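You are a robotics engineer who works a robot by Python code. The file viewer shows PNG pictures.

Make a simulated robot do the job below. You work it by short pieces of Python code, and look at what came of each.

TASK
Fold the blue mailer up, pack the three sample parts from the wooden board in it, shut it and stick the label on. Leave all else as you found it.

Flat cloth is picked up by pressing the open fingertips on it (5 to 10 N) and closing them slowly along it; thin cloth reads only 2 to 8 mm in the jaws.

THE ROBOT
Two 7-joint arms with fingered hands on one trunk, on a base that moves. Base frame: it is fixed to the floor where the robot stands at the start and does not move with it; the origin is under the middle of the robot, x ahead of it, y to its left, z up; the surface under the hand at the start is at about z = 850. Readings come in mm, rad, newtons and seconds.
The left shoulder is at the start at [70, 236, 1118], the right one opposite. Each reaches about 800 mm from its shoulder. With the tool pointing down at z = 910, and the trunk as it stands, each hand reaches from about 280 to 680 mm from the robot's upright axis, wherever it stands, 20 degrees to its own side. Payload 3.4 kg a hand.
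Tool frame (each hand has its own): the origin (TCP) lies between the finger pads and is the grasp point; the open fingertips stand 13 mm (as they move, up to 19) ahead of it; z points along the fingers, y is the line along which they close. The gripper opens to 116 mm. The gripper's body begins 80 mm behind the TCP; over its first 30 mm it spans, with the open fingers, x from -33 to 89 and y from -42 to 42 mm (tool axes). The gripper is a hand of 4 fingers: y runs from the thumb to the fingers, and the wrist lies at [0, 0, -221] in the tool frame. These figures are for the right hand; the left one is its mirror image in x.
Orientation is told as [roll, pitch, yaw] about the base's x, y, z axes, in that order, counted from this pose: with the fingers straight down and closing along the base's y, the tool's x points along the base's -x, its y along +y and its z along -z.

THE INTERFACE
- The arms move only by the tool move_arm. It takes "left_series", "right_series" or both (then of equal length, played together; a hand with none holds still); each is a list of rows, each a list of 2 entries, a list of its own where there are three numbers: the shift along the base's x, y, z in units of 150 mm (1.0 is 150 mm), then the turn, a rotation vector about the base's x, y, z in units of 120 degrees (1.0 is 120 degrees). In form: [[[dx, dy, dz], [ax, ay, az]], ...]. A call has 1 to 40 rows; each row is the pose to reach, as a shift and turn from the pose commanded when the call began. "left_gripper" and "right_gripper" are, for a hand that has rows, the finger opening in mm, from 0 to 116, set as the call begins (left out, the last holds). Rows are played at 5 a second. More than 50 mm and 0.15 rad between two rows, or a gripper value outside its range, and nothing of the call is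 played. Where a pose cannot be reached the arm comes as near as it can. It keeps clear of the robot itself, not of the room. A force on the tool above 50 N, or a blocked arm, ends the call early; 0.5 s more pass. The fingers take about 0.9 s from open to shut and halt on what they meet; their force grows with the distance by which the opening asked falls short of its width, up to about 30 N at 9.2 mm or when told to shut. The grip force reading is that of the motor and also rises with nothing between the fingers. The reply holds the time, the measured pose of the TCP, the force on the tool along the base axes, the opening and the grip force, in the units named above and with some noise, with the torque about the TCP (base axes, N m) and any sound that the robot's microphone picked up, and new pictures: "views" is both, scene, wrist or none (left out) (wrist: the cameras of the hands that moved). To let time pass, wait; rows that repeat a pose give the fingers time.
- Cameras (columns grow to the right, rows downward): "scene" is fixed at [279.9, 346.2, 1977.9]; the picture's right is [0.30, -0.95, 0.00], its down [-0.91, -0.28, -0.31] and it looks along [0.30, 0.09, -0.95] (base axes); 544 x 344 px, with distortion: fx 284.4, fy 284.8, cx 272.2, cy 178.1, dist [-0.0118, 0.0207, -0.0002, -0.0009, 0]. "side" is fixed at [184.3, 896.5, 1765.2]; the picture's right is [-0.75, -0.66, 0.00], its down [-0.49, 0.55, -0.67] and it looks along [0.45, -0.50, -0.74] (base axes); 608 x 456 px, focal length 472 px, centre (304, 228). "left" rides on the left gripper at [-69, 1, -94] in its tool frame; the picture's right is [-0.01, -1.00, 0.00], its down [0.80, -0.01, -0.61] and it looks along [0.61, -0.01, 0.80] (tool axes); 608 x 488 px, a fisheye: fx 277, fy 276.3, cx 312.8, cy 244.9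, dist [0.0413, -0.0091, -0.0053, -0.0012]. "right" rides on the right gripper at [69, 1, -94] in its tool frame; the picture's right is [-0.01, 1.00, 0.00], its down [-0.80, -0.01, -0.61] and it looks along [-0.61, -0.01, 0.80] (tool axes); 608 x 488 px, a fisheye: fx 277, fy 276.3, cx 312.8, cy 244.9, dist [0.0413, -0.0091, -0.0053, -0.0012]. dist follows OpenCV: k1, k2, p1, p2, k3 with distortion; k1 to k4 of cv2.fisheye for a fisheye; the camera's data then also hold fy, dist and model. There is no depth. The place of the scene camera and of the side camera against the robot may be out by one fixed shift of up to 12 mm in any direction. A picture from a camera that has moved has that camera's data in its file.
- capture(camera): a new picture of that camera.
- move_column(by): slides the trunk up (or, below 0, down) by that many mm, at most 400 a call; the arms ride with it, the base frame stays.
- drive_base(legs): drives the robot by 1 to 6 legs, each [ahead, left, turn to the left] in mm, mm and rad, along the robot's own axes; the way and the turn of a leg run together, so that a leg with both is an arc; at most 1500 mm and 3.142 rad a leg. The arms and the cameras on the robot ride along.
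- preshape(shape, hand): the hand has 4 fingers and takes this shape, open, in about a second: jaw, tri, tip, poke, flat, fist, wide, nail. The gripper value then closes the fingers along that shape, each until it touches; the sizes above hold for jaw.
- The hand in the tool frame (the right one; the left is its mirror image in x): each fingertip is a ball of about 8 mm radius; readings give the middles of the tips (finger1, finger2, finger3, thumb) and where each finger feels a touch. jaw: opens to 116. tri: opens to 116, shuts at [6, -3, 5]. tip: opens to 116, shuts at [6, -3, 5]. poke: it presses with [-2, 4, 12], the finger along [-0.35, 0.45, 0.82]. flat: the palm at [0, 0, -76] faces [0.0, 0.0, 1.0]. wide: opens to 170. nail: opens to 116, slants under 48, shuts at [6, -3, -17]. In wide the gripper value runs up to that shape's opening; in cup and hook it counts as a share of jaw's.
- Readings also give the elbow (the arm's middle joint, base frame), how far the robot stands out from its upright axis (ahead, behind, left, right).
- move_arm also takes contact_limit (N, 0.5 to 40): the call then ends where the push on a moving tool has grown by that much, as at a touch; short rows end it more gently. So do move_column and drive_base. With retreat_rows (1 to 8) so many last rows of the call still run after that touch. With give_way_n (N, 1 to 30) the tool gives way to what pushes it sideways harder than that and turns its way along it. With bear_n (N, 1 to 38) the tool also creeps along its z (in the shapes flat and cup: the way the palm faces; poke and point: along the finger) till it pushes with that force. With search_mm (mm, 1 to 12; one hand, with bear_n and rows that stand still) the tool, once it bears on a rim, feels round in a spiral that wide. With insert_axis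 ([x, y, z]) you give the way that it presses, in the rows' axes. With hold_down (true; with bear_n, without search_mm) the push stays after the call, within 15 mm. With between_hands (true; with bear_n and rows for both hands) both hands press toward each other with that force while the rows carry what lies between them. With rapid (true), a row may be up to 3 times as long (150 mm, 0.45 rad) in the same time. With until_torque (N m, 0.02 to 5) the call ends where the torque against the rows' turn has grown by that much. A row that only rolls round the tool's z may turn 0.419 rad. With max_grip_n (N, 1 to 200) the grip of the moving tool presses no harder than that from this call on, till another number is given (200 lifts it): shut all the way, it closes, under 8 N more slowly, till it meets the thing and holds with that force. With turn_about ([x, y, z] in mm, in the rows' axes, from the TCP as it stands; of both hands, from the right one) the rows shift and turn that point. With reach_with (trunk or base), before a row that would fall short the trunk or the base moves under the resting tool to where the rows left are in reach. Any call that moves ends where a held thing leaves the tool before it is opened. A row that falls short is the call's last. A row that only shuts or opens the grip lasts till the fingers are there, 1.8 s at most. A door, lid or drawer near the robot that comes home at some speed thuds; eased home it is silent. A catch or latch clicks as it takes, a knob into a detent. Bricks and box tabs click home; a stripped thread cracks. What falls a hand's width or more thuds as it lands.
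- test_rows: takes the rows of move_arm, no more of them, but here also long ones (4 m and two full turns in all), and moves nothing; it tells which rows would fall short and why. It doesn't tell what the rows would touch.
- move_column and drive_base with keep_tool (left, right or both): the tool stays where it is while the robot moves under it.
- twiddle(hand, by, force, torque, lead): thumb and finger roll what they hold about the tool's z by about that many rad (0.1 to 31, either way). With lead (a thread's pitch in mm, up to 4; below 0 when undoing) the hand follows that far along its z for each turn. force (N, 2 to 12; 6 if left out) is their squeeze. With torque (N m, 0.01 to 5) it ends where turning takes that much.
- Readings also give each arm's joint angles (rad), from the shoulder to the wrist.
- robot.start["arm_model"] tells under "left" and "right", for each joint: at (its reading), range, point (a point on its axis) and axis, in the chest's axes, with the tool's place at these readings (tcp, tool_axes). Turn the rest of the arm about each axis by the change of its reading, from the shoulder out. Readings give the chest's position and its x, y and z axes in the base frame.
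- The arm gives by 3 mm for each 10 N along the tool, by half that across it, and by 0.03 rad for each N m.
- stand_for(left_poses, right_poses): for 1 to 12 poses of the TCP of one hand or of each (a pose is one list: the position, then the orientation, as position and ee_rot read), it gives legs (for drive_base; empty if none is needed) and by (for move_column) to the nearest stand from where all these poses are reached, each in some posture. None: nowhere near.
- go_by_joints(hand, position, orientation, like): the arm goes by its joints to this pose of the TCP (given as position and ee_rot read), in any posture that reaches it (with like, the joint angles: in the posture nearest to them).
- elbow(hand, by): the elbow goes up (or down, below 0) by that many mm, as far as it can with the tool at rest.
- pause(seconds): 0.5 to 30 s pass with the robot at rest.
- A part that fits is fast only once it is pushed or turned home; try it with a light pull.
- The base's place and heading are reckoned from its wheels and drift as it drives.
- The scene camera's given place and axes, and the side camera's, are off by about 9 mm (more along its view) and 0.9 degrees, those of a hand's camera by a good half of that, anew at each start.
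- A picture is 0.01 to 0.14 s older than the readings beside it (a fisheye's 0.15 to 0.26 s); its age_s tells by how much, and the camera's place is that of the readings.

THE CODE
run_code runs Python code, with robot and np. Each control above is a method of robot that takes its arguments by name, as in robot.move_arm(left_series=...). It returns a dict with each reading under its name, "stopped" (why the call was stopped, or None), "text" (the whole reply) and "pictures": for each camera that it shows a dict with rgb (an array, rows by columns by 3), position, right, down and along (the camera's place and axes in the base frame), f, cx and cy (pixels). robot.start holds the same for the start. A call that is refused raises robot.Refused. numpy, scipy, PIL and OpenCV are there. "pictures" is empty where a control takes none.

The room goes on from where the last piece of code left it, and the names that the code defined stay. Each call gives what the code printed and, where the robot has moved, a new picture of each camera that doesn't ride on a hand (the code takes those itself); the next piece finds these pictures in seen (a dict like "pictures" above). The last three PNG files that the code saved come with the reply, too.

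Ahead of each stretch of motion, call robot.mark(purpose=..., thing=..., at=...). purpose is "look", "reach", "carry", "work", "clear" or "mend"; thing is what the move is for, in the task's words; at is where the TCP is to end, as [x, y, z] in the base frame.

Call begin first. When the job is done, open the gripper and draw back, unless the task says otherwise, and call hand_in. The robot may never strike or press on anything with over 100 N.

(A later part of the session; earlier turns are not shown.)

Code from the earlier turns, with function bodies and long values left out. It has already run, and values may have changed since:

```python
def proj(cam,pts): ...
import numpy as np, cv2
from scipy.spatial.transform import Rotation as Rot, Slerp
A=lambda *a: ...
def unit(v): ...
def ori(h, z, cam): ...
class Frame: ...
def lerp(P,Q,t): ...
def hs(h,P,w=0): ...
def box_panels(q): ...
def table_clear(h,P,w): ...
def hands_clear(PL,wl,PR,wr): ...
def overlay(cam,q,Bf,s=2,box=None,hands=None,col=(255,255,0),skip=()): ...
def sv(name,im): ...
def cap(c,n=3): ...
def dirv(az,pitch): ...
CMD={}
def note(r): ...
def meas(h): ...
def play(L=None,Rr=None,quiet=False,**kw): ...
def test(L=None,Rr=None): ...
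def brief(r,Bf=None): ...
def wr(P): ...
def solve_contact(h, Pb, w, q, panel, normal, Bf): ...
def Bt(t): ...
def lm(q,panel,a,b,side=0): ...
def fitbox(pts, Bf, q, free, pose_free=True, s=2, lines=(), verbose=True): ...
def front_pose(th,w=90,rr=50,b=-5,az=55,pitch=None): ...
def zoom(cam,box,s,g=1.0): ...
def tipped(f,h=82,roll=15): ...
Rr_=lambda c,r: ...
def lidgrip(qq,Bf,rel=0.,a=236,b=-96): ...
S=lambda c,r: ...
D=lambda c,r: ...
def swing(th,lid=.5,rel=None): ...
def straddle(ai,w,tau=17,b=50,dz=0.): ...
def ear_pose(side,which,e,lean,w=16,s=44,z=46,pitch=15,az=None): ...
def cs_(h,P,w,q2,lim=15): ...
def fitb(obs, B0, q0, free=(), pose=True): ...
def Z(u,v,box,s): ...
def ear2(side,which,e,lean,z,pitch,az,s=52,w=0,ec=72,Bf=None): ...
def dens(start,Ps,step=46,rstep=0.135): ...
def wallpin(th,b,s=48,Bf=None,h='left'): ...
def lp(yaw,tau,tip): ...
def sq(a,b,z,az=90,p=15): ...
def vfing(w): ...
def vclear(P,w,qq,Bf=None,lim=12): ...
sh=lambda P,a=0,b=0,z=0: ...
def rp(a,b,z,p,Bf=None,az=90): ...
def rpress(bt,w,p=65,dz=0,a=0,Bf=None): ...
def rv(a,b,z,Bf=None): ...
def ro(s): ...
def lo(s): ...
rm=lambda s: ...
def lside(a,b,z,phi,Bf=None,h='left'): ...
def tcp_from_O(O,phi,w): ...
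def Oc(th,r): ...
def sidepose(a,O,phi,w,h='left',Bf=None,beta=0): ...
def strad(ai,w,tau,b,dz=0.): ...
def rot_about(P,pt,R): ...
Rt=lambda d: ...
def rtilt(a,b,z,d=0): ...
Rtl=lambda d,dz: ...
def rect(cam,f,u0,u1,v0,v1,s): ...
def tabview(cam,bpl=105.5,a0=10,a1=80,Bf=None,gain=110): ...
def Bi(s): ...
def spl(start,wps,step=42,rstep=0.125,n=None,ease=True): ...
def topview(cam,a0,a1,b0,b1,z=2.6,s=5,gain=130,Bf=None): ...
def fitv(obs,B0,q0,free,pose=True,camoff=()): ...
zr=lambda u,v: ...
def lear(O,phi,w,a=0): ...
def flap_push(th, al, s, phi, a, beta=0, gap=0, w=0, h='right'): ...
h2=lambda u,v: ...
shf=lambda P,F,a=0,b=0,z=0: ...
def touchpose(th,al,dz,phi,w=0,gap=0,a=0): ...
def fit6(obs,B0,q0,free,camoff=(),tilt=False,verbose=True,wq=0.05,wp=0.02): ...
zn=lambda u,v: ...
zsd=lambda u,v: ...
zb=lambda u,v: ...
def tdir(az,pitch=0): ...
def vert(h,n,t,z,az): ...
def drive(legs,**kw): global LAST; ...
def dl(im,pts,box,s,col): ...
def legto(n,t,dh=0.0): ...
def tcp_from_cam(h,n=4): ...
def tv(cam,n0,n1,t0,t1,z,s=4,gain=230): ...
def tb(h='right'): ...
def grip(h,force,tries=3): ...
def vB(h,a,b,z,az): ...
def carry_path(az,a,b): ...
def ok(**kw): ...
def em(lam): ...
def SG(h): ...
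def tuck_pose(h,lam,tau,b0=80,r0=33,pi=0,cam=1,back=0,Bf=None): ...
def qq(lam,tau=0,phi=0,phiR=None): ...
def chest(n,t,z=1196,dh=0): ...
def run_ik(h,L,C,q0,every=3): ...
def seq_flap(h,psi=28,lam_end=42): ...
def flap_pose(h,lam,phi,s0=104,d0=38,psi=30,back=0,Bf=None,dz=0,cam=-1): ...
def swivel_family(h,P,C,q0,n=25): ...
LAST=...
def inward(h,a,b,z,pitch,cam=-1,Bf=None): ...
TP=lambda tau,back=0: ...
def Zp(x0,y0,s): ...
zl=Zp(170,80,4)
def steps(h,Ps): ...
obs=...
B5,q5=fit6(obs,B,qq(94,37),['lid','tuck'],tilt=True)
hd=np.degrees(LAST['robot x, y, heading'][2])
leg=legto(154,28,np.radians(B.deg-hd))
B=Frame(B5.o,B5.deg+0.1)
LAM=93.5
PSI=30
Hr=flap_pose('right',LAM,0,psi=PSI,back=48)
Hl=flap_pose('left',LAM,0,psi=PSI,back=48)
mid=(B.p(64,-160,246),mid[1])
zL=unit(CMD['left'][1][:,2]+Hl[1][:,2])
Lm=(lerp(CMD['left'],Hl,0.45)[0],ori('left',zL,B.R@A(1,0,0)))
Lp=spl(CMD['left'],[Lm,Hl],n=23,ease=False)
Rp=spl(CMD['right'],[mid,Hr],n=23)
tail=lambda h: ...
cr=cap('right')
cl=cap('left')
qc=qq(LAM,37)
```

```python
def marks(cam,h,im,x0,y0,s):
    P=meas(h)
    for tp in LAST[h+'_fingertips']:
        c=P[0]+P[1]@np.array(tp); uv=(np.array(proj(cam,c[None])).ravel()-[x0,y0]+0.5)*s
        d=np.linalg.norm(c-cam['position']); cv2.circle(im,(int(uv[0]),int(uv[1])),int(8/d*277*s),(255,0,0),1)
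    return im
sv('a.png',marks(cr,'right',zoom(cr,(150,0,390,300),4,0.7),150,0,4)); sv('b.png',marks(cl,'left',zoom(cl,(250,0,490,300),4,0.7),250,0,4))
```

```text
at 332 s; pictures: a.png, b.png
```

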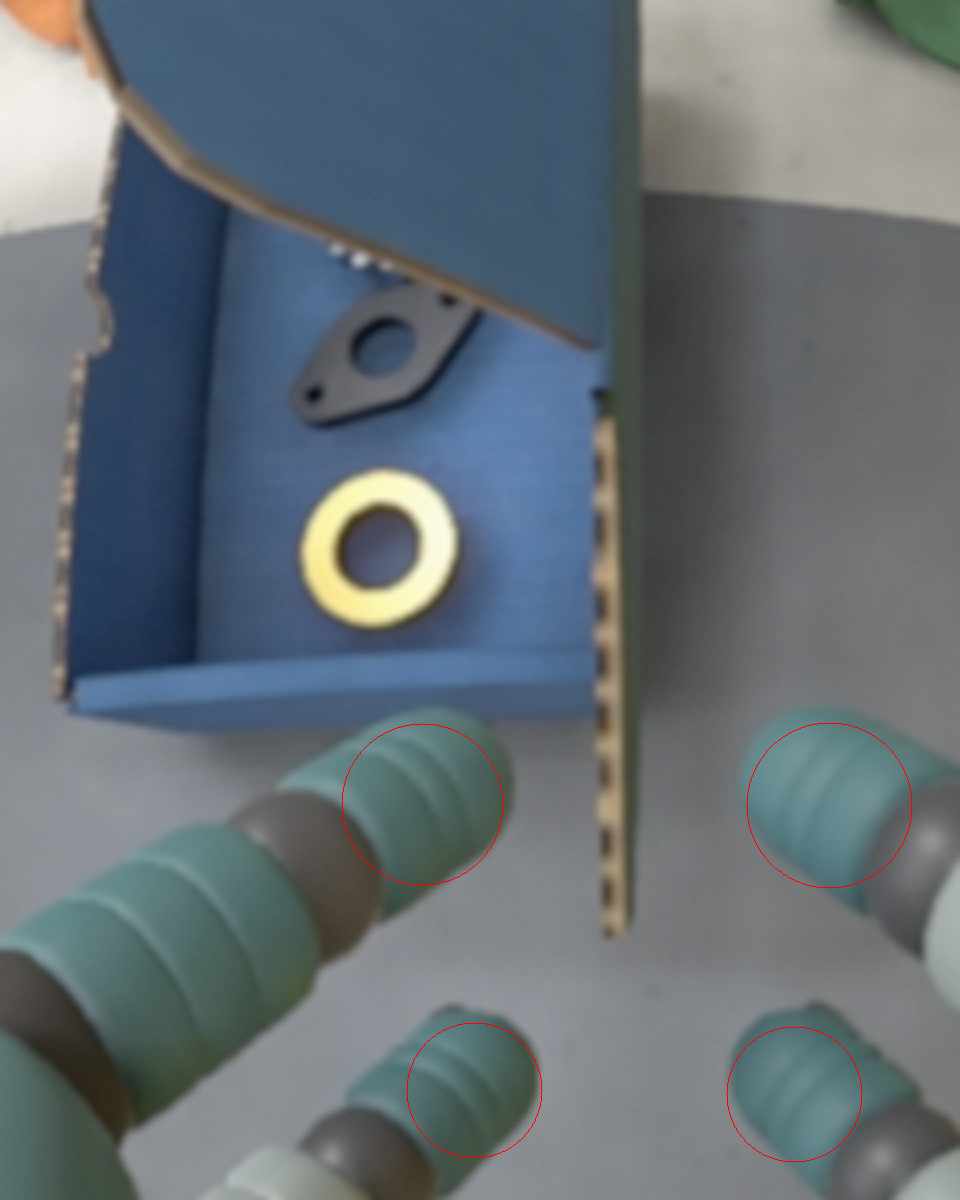

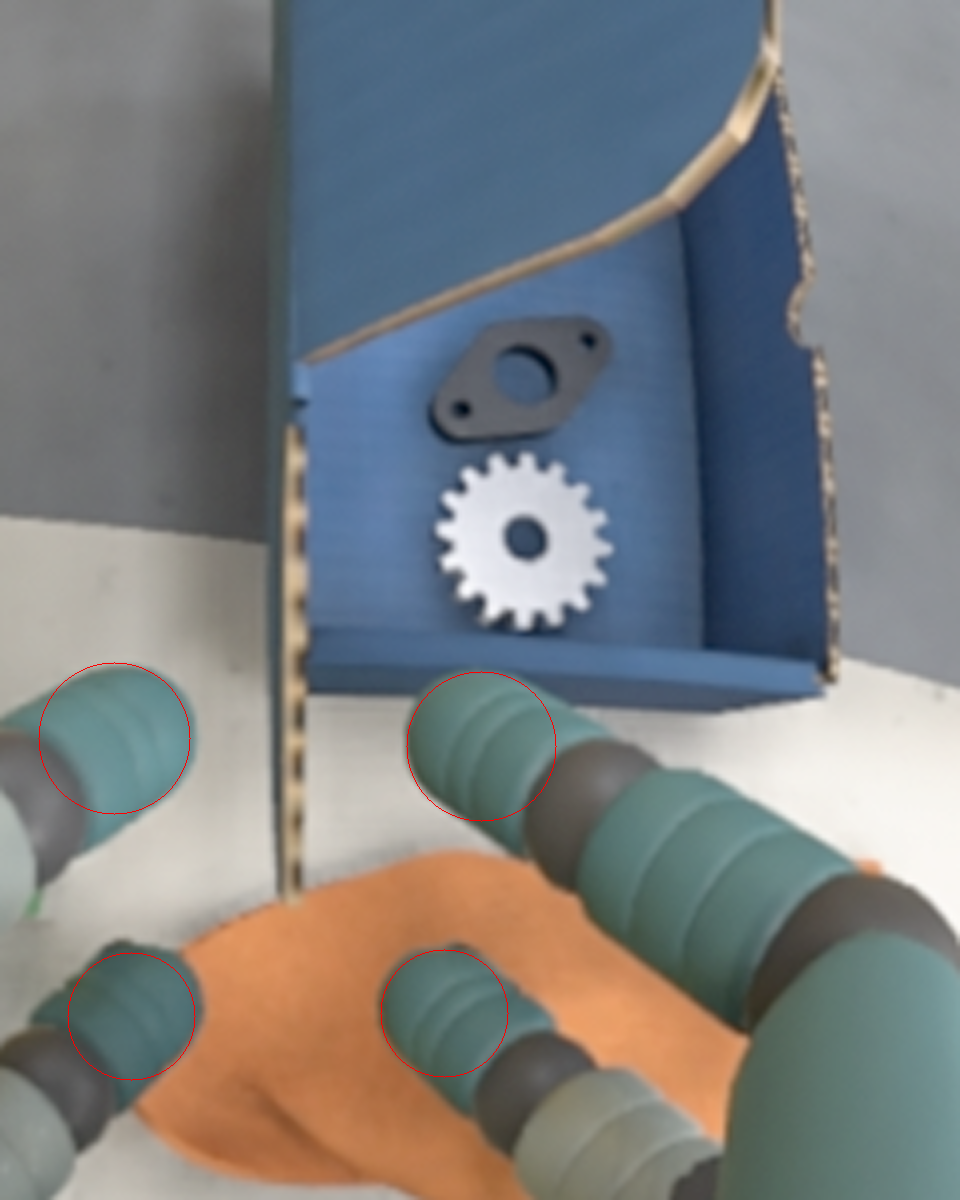

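```python
def fixr(c,deg=0.68):
    c=dict(c); Rr_=Rot.from_rotvec(np.array(c['right'])*np.radians(-deg)).as_matrix()
    c['down']=Rr_@np.array(c['down']); c['along']=Rr_@np.array(c['along']); return c
crf=fixr(cr); P=meas('right'); c=P[0]+P[1]@A(19,19,4)
print(proj(cr,c[None]),proj(crf,c[None]))
zr=Zp(150,0,4); zl=Zp(250,0,4)
obsR=[(crf,'dR',5,zr(615,935),1),(crf,'dR',6,zr(605,418),.7),(crf,'tuck',0,zr(595,350),1),(crf,'F',3,zr(62,695),1),(crf,None,(-68,-114.7,76),zr(70,710),.6),(crf,None,(-73.2,-114.7,0),zr(188,732),.4),(crf,None,(-75.6,0,71),zr(87,320),.6)]
obsL=[(cl,'dL',5,zl(291,902),1),(cl,'dL',6,zl(296,425),.7),(cl,'tuck',7,zl(303,362),1),(cl,'F',2,zl(831,680),1),(cl,None,(-68,114.7,76),zl(822,693),.6),(cl,None,(-73.2,114.7,0),zl(718,712),.4),(cl,None,(-75.6,0,71),zl(813,310),.6)]
BR,qR_=fit6(obsR,B,qc,['lid']); BL,qL_=fit6(obsL,B,qc,['lid']); BB,qB_=fit6(obsR+obsL,B,qc,['lid'])
```

```text
[[355.031 201.009]] [[355.065 197.742]]
T [658.3  87.4   0. ] yaw 7.3 d [-2.   2.9  0.4] dz,rx,ry [-0.  0.  0.] {'lid': -0.0} off [] 
err [1.7 1.6 0.5 0.5 0.8 0.3 1.2]
T [659.5  88.4   0. ] yaw 7.1 d [-0.7  3.7  0.3] dz,rx,ry [-0. -0.  0.] {'lid': -0.1} off [] 
err [3.1 1.8 0.8 0.8 0.3 0.7 0.6]
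T [659.  88.   0.] yaw 6.9 d [-1.3  3.4  0.1] dz,rx,ry [-0. -0.  0.] {'lid': -0.1} off [] 
err [1.5 1.6 1.1 0.5 1.1 0.6 1.6 2.1 2.6 1.8 0.9 0.3 0.6 0.4]
at 332 s; pictures: none, as the robot has not moved
```

```python
B=Frame(BB.o,18.6+7.05); LAM=93.4
BH={'left':Frame(B.p(0.9,-0.9,0),B.deg),'right':Frame(B.p(-1.0,-1.6,0),B.deg)}
FP=lambda h,lam,phi,back=0,dz=0: flap_pose(h,lam,phi,psi=PSI,back=back,Bf=BH[h],dz=dz)
robot.mark(purpose="reach",thing="the two dust flaps of the lid",at=[float(x) for x in FP('right',LAM,0)[0]])
r=play(L=[FP('left',LAM,0,b) for b in (30,9,0)],Rr=[FP('right',LAM,0,b) for b in (30,9,0)],left_gripper=16,right_gripper=16)
print(r.get('left_touch'),r.get('right_touch'))
if not r['stopped'] and max(np.linalg.norm(r[h+'_contact_force']) for h in CMD)<3:
    r=play(L=[CMD['left']],Rr=[CMD['right']],left_gripper=0,right_gripper=0,max_grip_n=12)
    for h in CMD: print(h,r.get(h+'_touch'),r[h+'_fingertips'])
cr=fixr(cap('right')); cl=cap('left'); qc=qq(LAM,37); sv('a.png',np.hstack([overlay(cl,qc,B,3,box=(220,0,500,300)),overlay(cr,qc,B,3,box=(120,0,400,300))]))
```

```text
t 333.4 stopped: None ["left joints allow a turn about the tool's z of: [0.349, -5.585]", "right joints allow a turn about the tool's z of: [5.585, -0.349]", 'stops so far: 1, the hardest at 54 N']
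  left box pos [ 83.  141.1 178.9] err [-1.1  1.5  1.1] 0.006 F [-0.5  0.1  0.2] T [ 0.02  0.01 -0.02] w 15.8 g 0.2
  right box pos [  82.2 -139.1  178.3] err [0.  3.  0.5] 0.003 F [0.1 0.3 0.1] T [-0.04 -0.02  0.04] w 16.5 g 0.0
None None
t 335.0 stopped: None ['left_mean force: [-0.3, -0.55, -0.08]', 'left_touch: [[-18.7, 2.2, 4.6], [19.0, 2.3, 5.1], [18.9, -0.6, 3.4], [-18.5, -1.1, 4.0]]', 'right_mean force: [0.19, 0.24, 0.07]', 'right_touch: [[19.5, 1.0, 5.2], [-18.7, 1.0, 4.6], [-18.6, -2.7, 3.6], [18.8, -1.2, 4.1]]', "left joints allow a turn about the tool's z of: [0.349, -5.585]", "right joints allow a turn about the tool's z of: [5.585, -0.349]", 'stops so far: 1, the hardest at 54 N']
  left box pos [ 83.  140.9 178.5] err [-1.1  1.3  0.7] 0.004 F [-0.7 -3.2  0.2] T [-0.03  0.   -0.05] w 0.0 g 12.1
  right box pos [  82.4 -138.9  177.9] err [0.3 3.2 0.1] 0.003 F [ 1.1  1.4 -0.2] T [-0.05  0.02  0.  ] w 1.2 g 12.1
left [[-18.7, 2.2, 4.6], [19.0, 2.3, 5.1], [18.9, -0.6, 3.4], [-18.5, -1.1, 4.0]] [[-19.3, 7.3, 4.0], [18.3, 6.6, 3.8], [19.1, -7.8, 4.1], [-18.3, -5.5, 4.1]]
right [[19.5, 1.0, 5.2], [-18.7, 1.0, 4.6], [-18.6, -2.7, 3.6], [18.8, -1.2, 4.1]] [[18.9, 6.1, 5.0], [-18.9, 6.9, 3.6], [-19.6, -7.2, 4.4], [19.3, -6.7, 3.7]]
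at 335 s; pictures: scene, side, a.png
```

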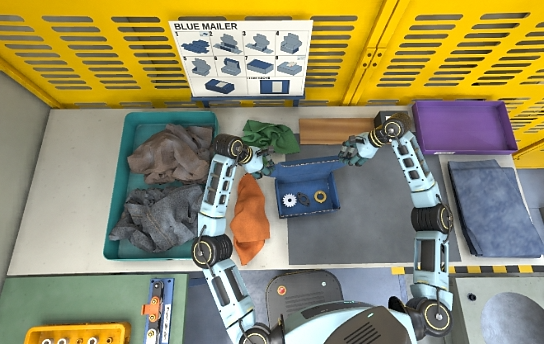

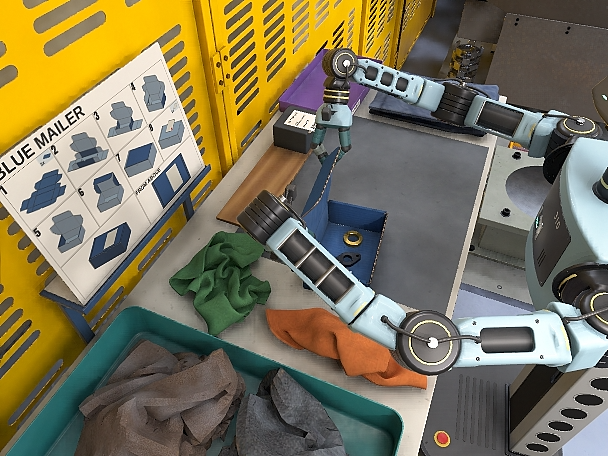

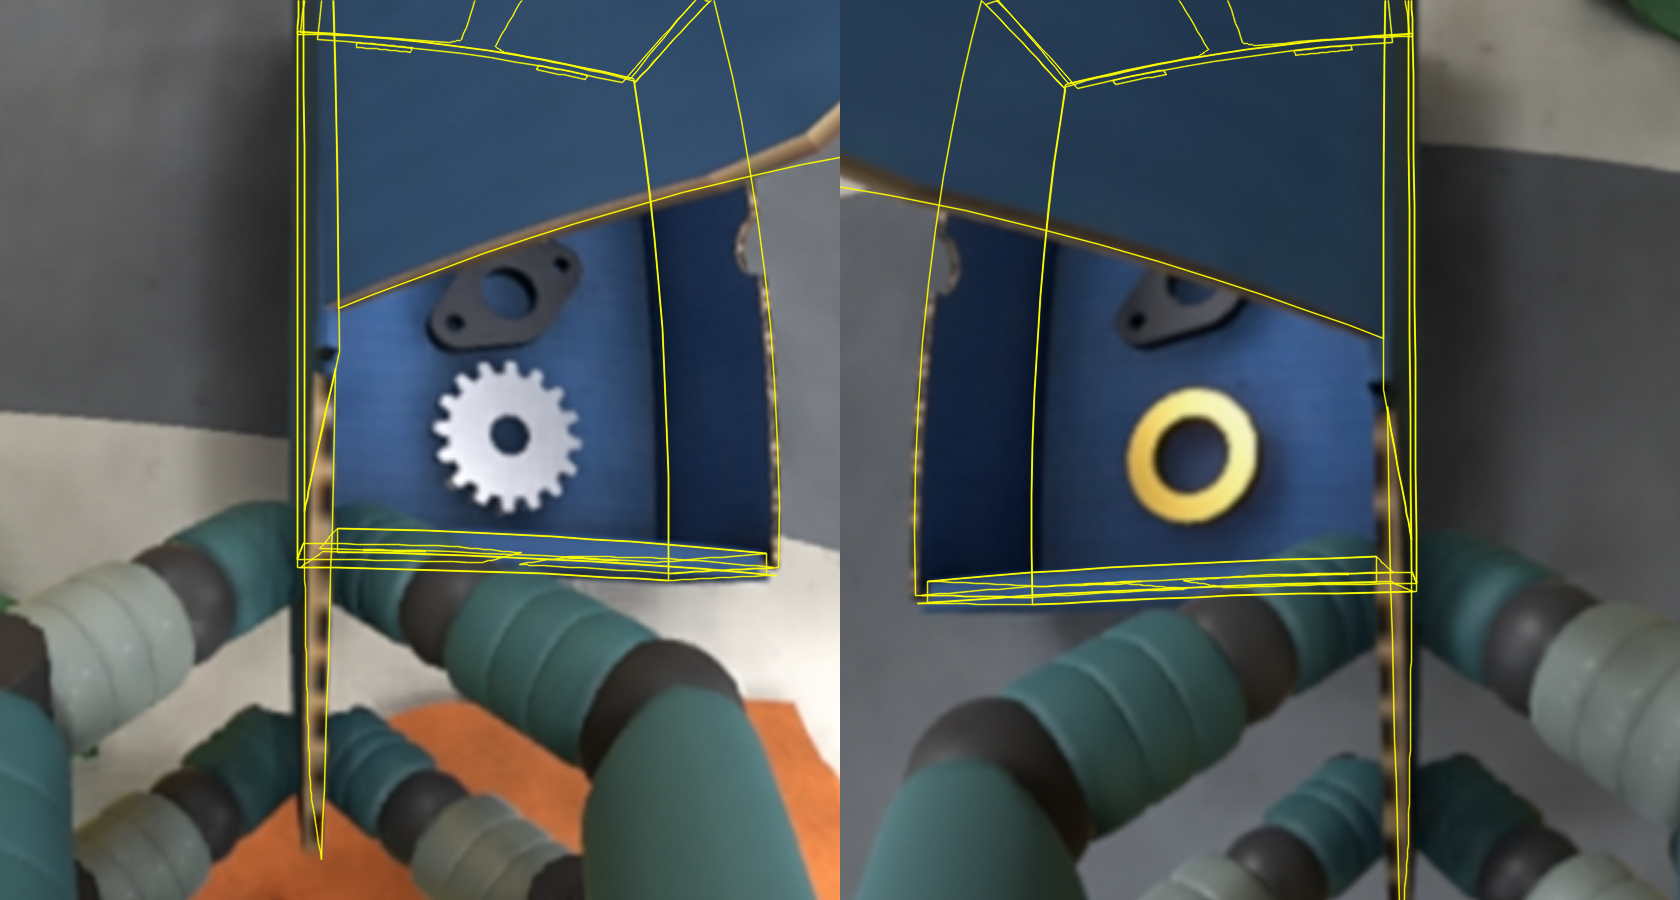

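```python
BH['right']=Frame(B.p(-1.0,-2.8,0),B.deg); D0={'left':38,'right':36.8}
FP=lambda h,lam,phi,back=0,dz=0: flap_pose(h,lam,phi,psi=PSI,back=back,Bf=BH[h],dz=dz,d0=D0[h])
print([np.round(FP(h,LAM,0)[0]-CMD[h][0],2) for h in CMD])
phs=[4,11,18.5,26,33.5,41,48.5,56,63.5,71,78,85,91,96]
lms=[LAM]*8+[93,92.2,91,89.3,87.5,86]
Lp=[FP('left',l,f,dz=f/96) for l,f in zip(lms,phs)]; Rp=[FP('right',l,f,dz=f/96) for l,f in zip(lms,phs)]
print(steps('left',Lp),steps('right',Rp))
robot.mark(purpose="work",thing="fold the two dust flaps in",at=[float(x) for x in Rp[-1][0]])
r=play(L=Lp,Rr=Rp)
for h in CMD: print(h,r.get(h+'_touch'),r[h+'_fingertips'])
cr=fixr(cap('right')); cl=cap('left'); qc=qq(86,37,93); sv('a.png',overlay(cl,qc,B,2)); sv('b.png',overlay(cr,qc,B,2))
```

```text
[array([0., 0., 0.]), array([0., 0., 0.])]
(np.float64(6.0), np.float64(0.132)) (np.float64(5.9), np.float64(0.132))
t 338.5 stopped: None ['left_touch: [[-17.7, 2.5, 3.9], [19.2, 1.9, 3.1], [17.9, -0.5, 3.9], [-18.2, -0.3, 4.1]]', 'right_touch: [[17.9, 1.8, 4.1], [-19.8, 2.2, 4.3], [-17.5, -1.4, 3.9], [19.3, -2.0, 4.0]]', "left joints allow a turn about the tool's z of: [2.793, -3.491]", "right joints allow a turn about the tool's z of: [3.491, -2.793]", 'stops so far: 1, the hardest at 54 N']
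  left box pos [ 32.4  98.8 175.8] err [-0.6  1.2 -0.3] 0.003 F [-0.6 -0.3  0.3] T [ 0.08  0.04 -0.09] w 0.0 g 12.2
  right box pos [ 31.3 -98.2 176.3] err [-1.   3.2  0.1] 0.003 F [ 1.3 -1.9 -0.5] T [-0.05  0.06  0.03] w 0.7 g 11.9
left [[-17.7, 2.5, 3.9], [19.2, 1.9, 3.1], [17.9, -0.5, 3.9], [-18.2, -0.3, 4.1]] [[-19.3, 7.3, 4.0], [18.6, 7.9, 5.1], [19.0, -6.1, 3.8], [-17.5, -6.3, 4.2]]
right [[17.9, 1.8, 4.1], [-19.8, 2.2, 4.3], [-17.5, -1.4, 3.9], [19.3, -2.0, 4.0]] [[19.6, 6.0, 4.3], [-19.1, 5.8, 4.8], [-18.6, -5.7, 3.9], [18.9, -8.0, 4.0]]
at 339 s; pictures: scene, side, a.png, b.png
```

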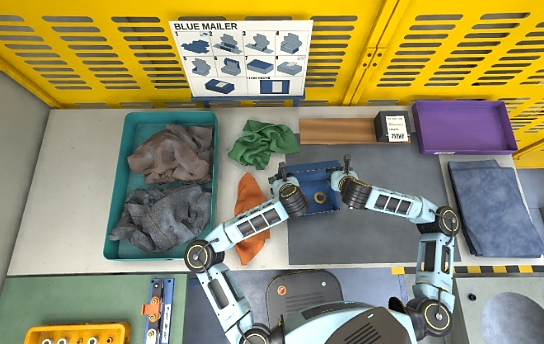

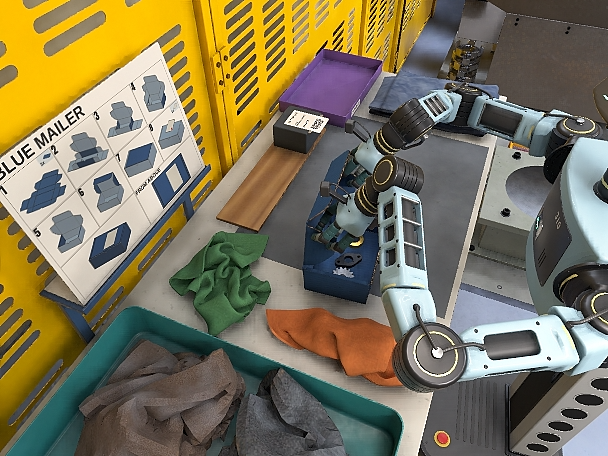

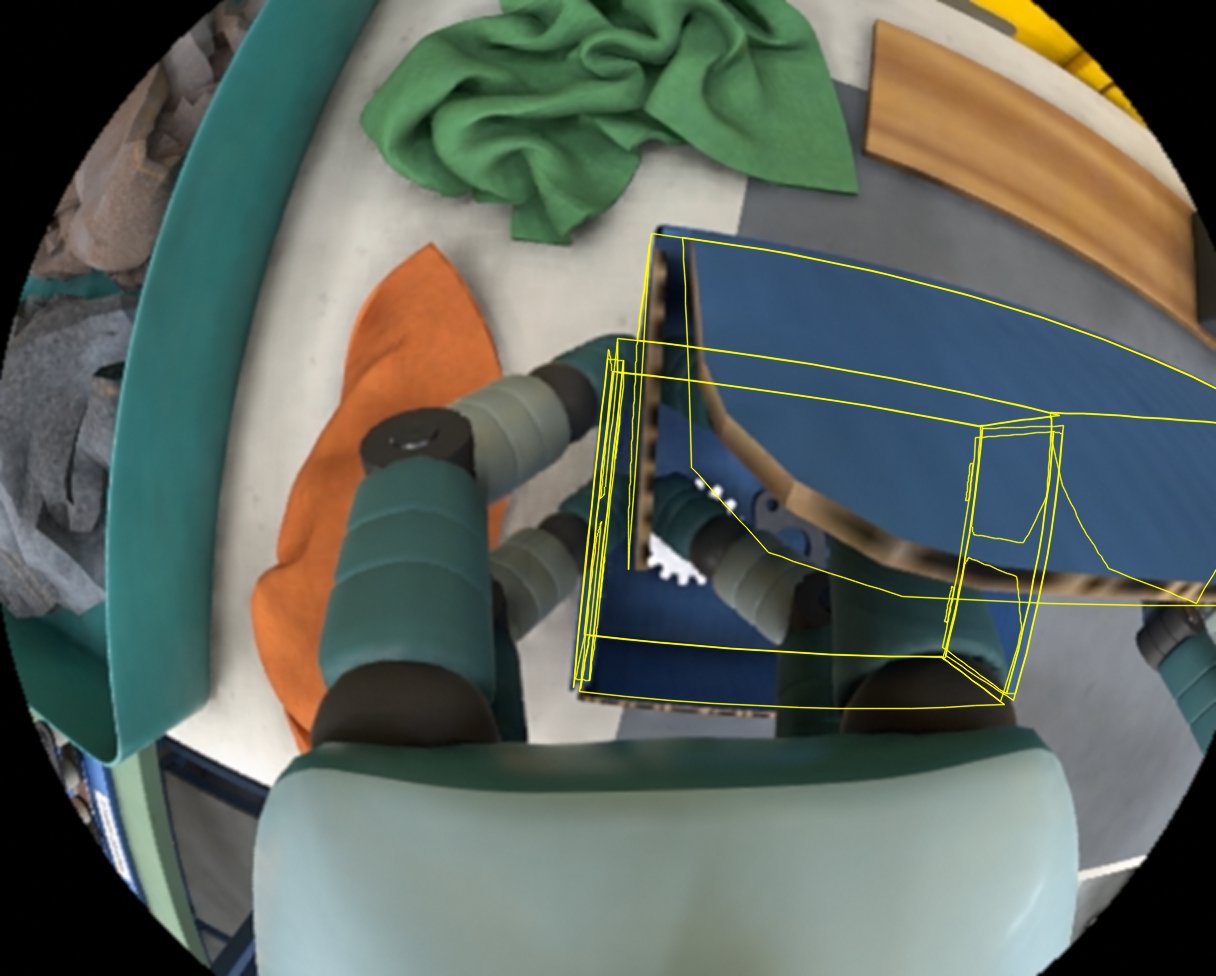

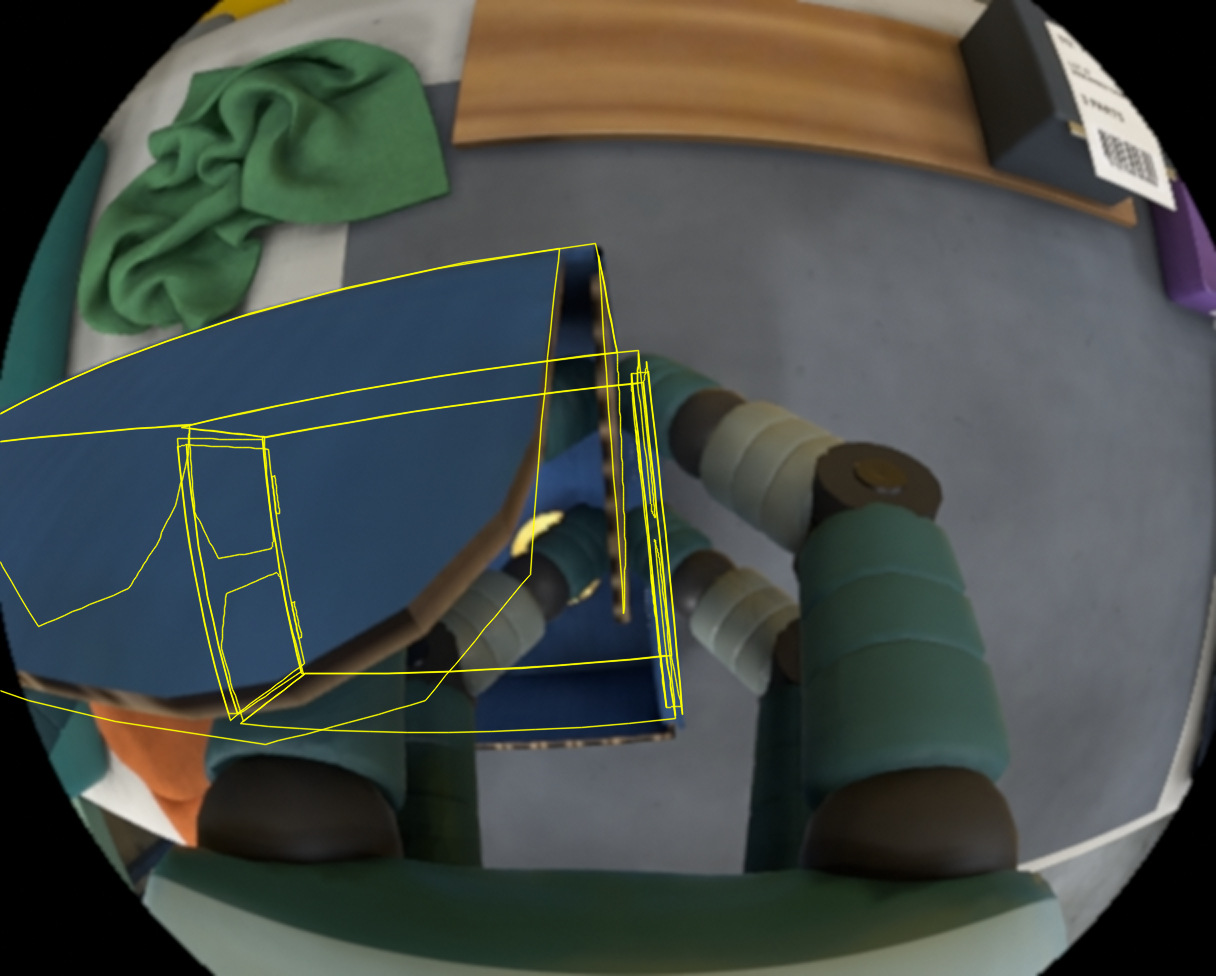

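```python
cs=cap('scene'); cd=cap('side')
sv('a.png',np.hstack([zoom(cl,(260,100,420,380),4,0.6),zoom(cr,(220,110,380,390),4,0.6)])); sv('b.png',np.hstack([zoom(cd,(285,170,405,315),6,0.7),overlay(cd,qc,B,6,box=(285,170,405,315))])); sv('c.png',overlay(cs,qc,B,8,box=(255,145,375,230)))
```

```text
at 339 s; pictures: a.png, b.png, c.png
```

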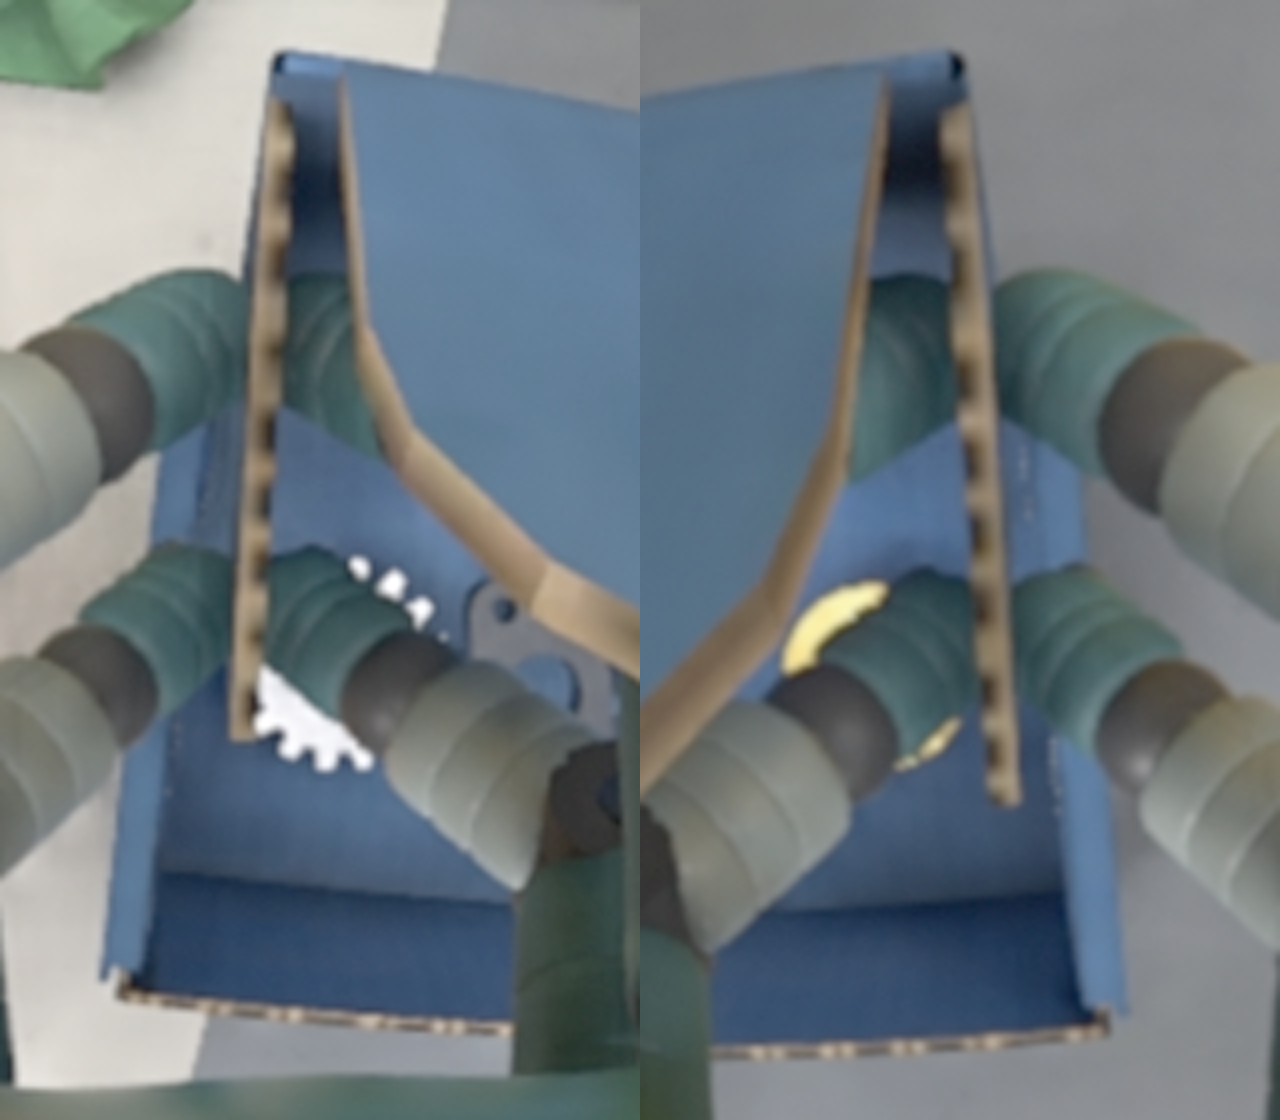

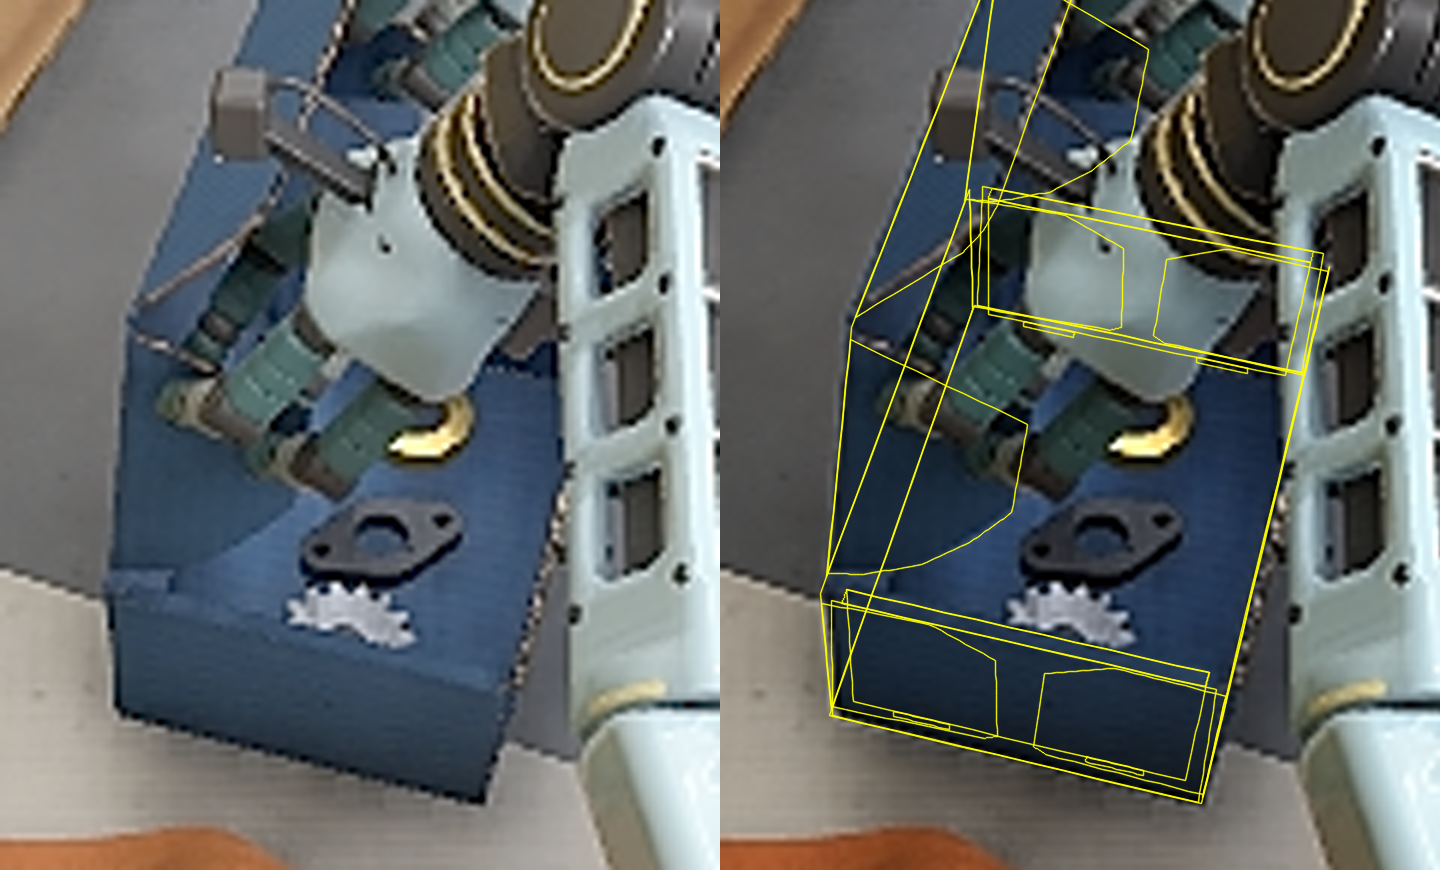

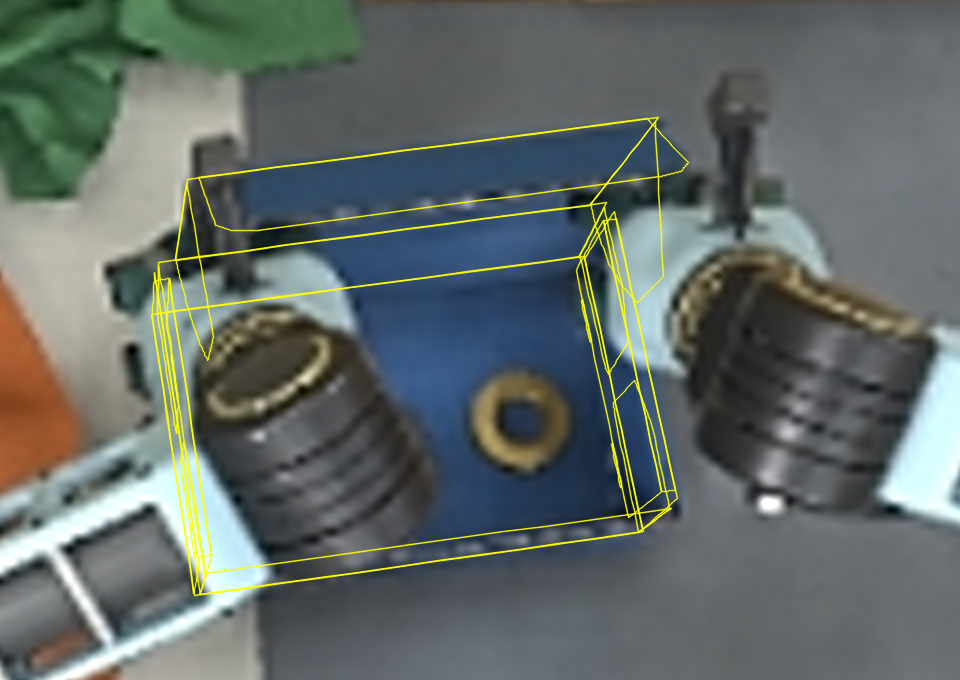

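```python
zl=Zp(260,100,4); zr0=Zp(220,110,4); zr=lambda x,y: zr0(x-640,y); zd=Zp(285,170,6)
obs=[(cl,'dL',5,zl(243,738),1),(cl,'lid',2,zl(282,62),1),(cl,'tuck',7,zl(343,78),.7),(cl,'F',2,zl(120,992),1),(cl,None,(-68,114.7,76),zl(101,975),1),(cl,None,(-72,105.7,2.6),zl(160,872),.5),
(cr,'dR',5,zr(1005,803),1),(cr,'lid',1,zr(955,62),1),(cr,'tuck',0,zr(884,82),.7),(cr,'F',3,zr(1108,1027),1),(cr,None,(-68,-114.7,76),zr(1128,1008),1),(cr,None,(-72,-105.7,2.6),zr(1060,893),.5),
(cd,None,(73.2,114.7,0),zd(117,715),1),(cd,None,(-73.2,114.7,0),zd(485,803),1),(cd,'lid',2,zd(131,320),1),(cd,'F',2,zd(510,688),1),(cd,'B',2,zd(106,590),.7)]
B6,q6=fit6(obs,B,qc,['lid','dL','dR'],camoff=[cd],tilt=True)
B6,q6=fit6(obs,B,qc,['lid','dL','dR'],camoff=[cd],tilt=False)
```

```text
T [653.8  86.6   0. ] yaw 6.4 d [-5.3 -0.7 -0.7] dz,rx,ry [ 0.5 -0.3  1.4] {'lid': 6.9, 'dL': 95.6, 'dR': 93.4} off [ 1.4 -0.7  0.9] 
err [0.  2.8 2.4 1.4 1.2 1.8 1.4 2.1 2.  1.4 2.2 2.  0.3 0.7 0.9 0.4 0.1]
T [654.9  87.4   0. ] yaw 6.5 d [-4.1 -0.1 -0.6] dz,rx,ry [-0. -0.  0.] {'lid': 5.5, 'dL': 95.5, 'dR': 93.5} off [ 1.4 -0.9  0.7] 
err [2.2 2.4 2.3 1.4 1.2 1.3 2.9 2.4 2.2 2.2 2.9 1.7 0.3 0.6 0.4 0.6 0.3]
at 339 s; pictures: none, as the robot has not moved
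```

```python
Bprev=B; B=Frame(B6.o,B6.deg)
Hc=B.p(77+0.5,0,74+0.5); ax=B.R@A(0,-1,0)
def about(h,d,dz=0): return sh(rot_about(CMD[h],Hc,Rot.from_rotvec(ax*np.radians(d)).as_matrix()),z=dz)
ds=[3,7,11,15,19,23,27,31,35,38.5]
Lp=[about('left',d,0.8*d/38) for d in ds]; Rp=[about('right',d,0.8*d/38) for d in ds]
print(B.inv(Lp[-1][0]).round(1),cs_('left',Lp[-1],16,qq(49,37,92),15))
if ok(L=Lp,Rr=Rp):
    robot.mark(purpose="work",thing="lower the lid, dust flaps inside the walls",at=[float(x) for x in Rp[-1][0]])
    r=play(L=Lp,Rr=Rp,contact_limit=9)
    for h in CMD: print(h,r.get(h+'_touch'),r[h+'_joint angles'])
    cr=fixr(cap('right')); cl=cap('left'); cd=cap('side'); qc=qq(49,37,93)
    sv('a.png',np.hstack([zoom(cl,(240,60,440,380),3,0.6),zoom(cr,(200,70,400,390),3,0.6)])); sv('b.png',np.hstack([zoom(cd,(285,170,405,315),6,0.7),overlay(cd,qc,B,6,box=(285,170,405,315))]))
```

```text
[-18.2  98.1 129.1] {'lid': (5.9, 7), 'tuck': (7.5, 0), 'dL': (0.6, 5)}
10 rows: every row is in reach
t 342.6 stopped: None ['left_touch: [[-18.6, 2.1, 3.5], [17.6, 2.0, 4.0], [18.7, -0.6, 4.7], [-18.7, -1.4, 4.8]]', 'right_touch: [[18.2, 0.4, 4.8], [-19.1, 2.1, 4.0], [-18.0, -0.9, 3.6], [18.9, -1.8, 4.2]]', "left joints allow a turn about the tool's z of: [4.363, -2.443]", "right joints allow a turn about the tool's z of: [2.443, -4.363]", 'stops so far: 1, the hardest at 54 N']
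  left box pos [-20.2  98.4 126.7] err [-2.   0.3 -2.4] 0.004 F [-0.5  1.5  5.9] T [ 0.07  0.05 -0.01] w 0.3 g 12.6
  right box pos [-16.2 -97.4 130.9] err [1.  3.6 1. ] 0.007 F [0.6 0.3 0.4] T [-0.06  0.01  0.02] w 0.1 g 12.1
left [[-18.6, 2.1, 3.5], [17.6, 2.0, 4.0], [18.7, -0.6, 4.7], [-18.7, -1.4, 4.8]] [1.847, 0.553, -2.1, 2.396, -2.864, 1.682, 0.578]
right [[18.2, 0.4, 4.8], [-19.1, 2.1, 4.0], [-18.0, -0.9, 3.6], [18.9, -1.8, 4.2]] [1.84, 0.583, -2.086, 2.405, -2.862, 1.691, 0.541]
at 343 s; pictures: scene, side, a.png, b.png
```

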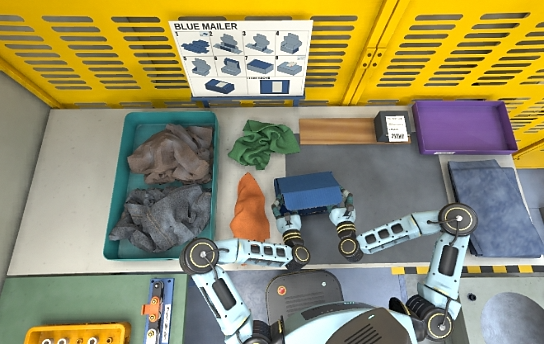

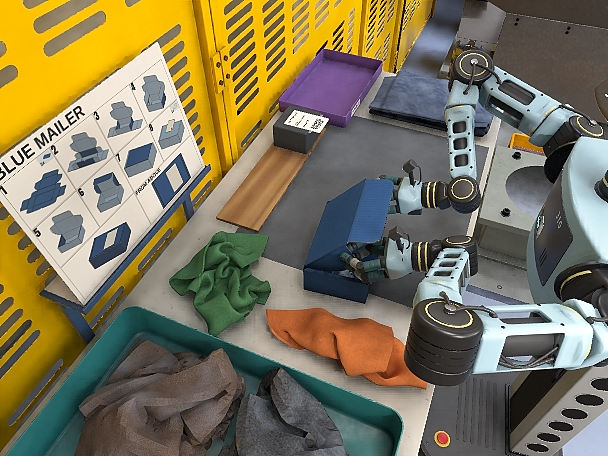

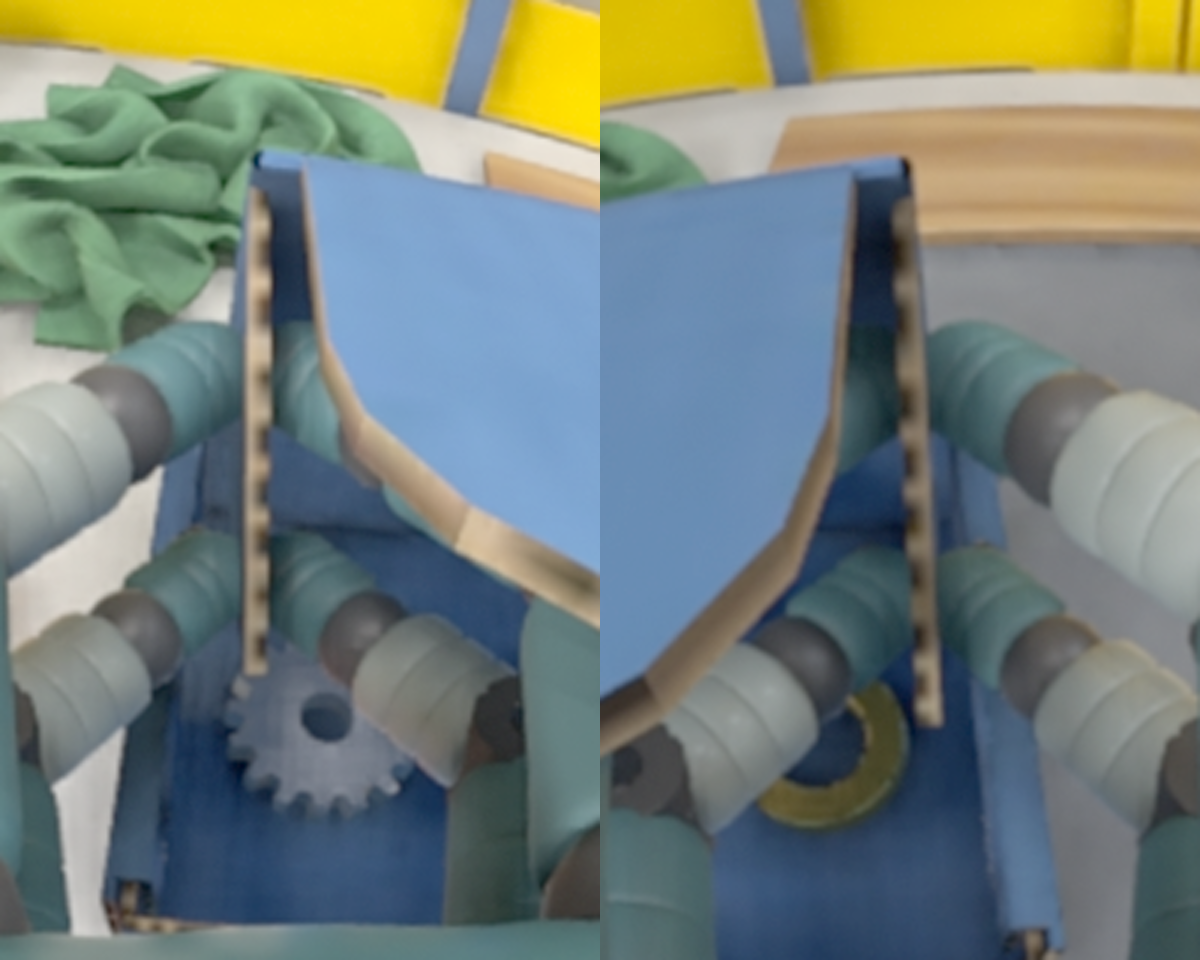

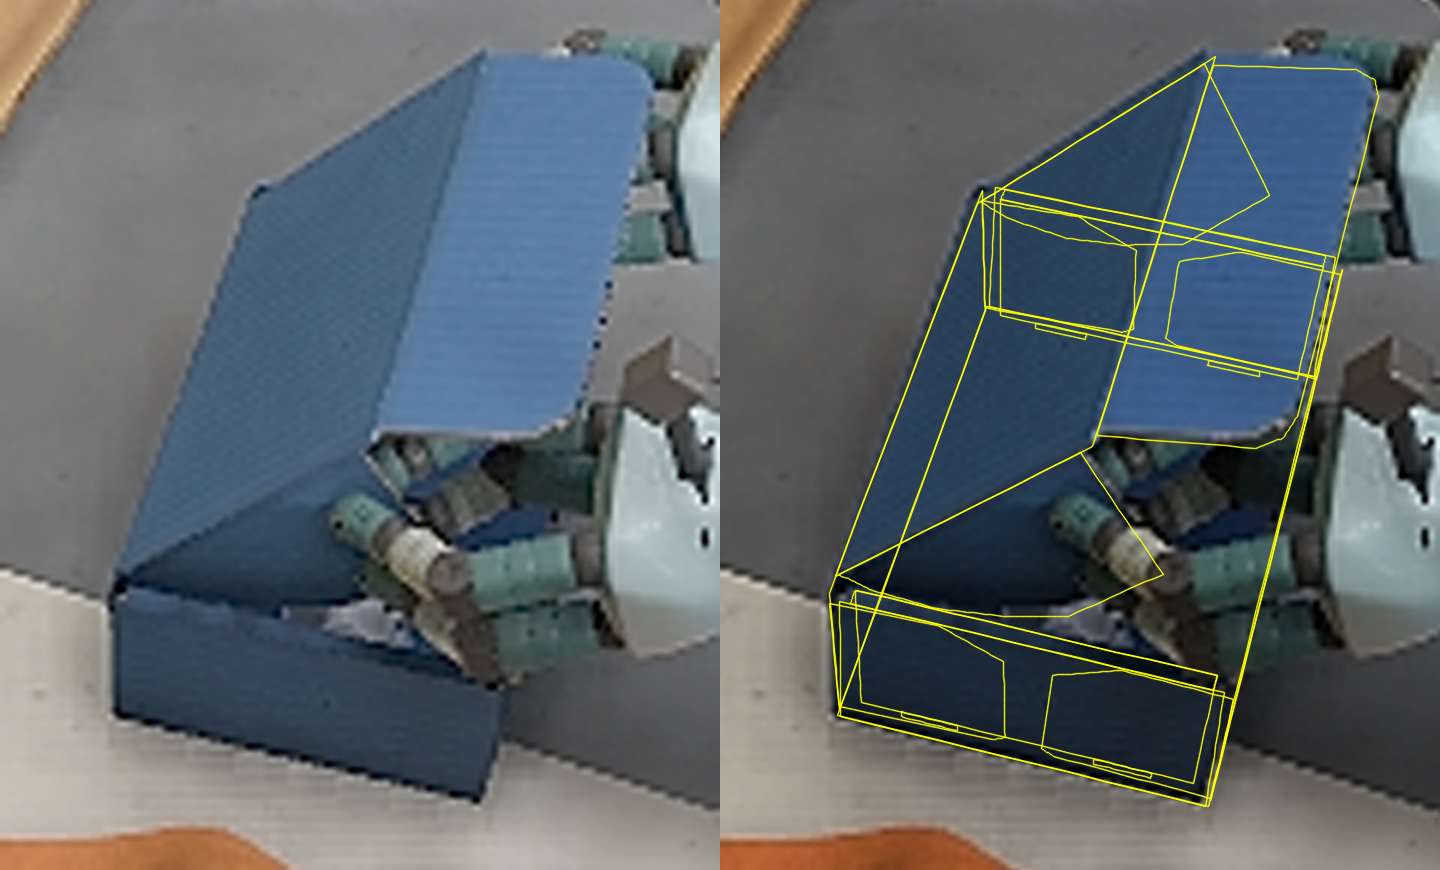

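```python
zl=Zp(240,60,3); zr0=Zp(200,70,3); zr=lambda x,y: zr0(x-600,y); zd=Zp(285,170,6)
obs=[(cl,'dL',5,zl(257,673),1),(cl,'lid',2,zl(260,160),1),(cl,'tuck',7,zl(304,168),.7),(cl,'F',2,zl(121,922),1),(cl,None,(-68,114.7,76),zl(107,895),.7),
(cr,'dR',5,zr(931,724),1),(cr,'lid',1,zr(902,165),1),(cr,'tuck',0,zr(852,178),.7),(cr,None,(-68,-114.7,76),zr(1062,935),.7),
(cd,None,(73.2,114.7,0),zd(116,715),1),(cd,None,(-73.2,114.7,0),zd(481,800),1),(cd,'lid',2,zd(372,440),1),(cd,'lid',1,zd(485,50),1),(cd,'B',2,zd(110,595),.7),(cd,'B',1,zd(256,187),.7),(cd,'tuck',3,zd(653,92),.5),(cd,'tuck',4,zd(582,402),.5)]
B7,q7=fit6(obs,B,qc,['lid','dL','dR','tuck','B'],camoff=[cd],tilt=False,wq=0.15)
print('lam',180-q7['B']-q7['lid'])
bp=box_panels(q7); print(bp['lid'].round(1),bp['tuck'][3].round(1))
```

```text
T [657.   89.4   0. ] yaw 7.4 d [2.3 1.8 0.9] dz,rx,ry [-0.  -0.1 -0. ] {'lid': 42.9, 'dL': 97.7, 'dR': 94.2, 'tuck': 37.2, 'B': 87.7} off [ 1.2 -2.2  1.2] 
err [0.8 1.8 1.9 4.7 2.1 0.8 3.1 0.6 2.5 0.6 1.3 0.2 0.2 0.4 0.3 0.5 0.8]
lam 49.41435848080452
[[  76.2 -102.5   74. ]
 [ -14.4 -102.5  179.8]
 [ -14.4  102.5  179.8]
 [  76.2  102.5   74. ]] [-78.7 -82.  193.7]
at 343 s; pictures: none, as the robot has not moved
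```

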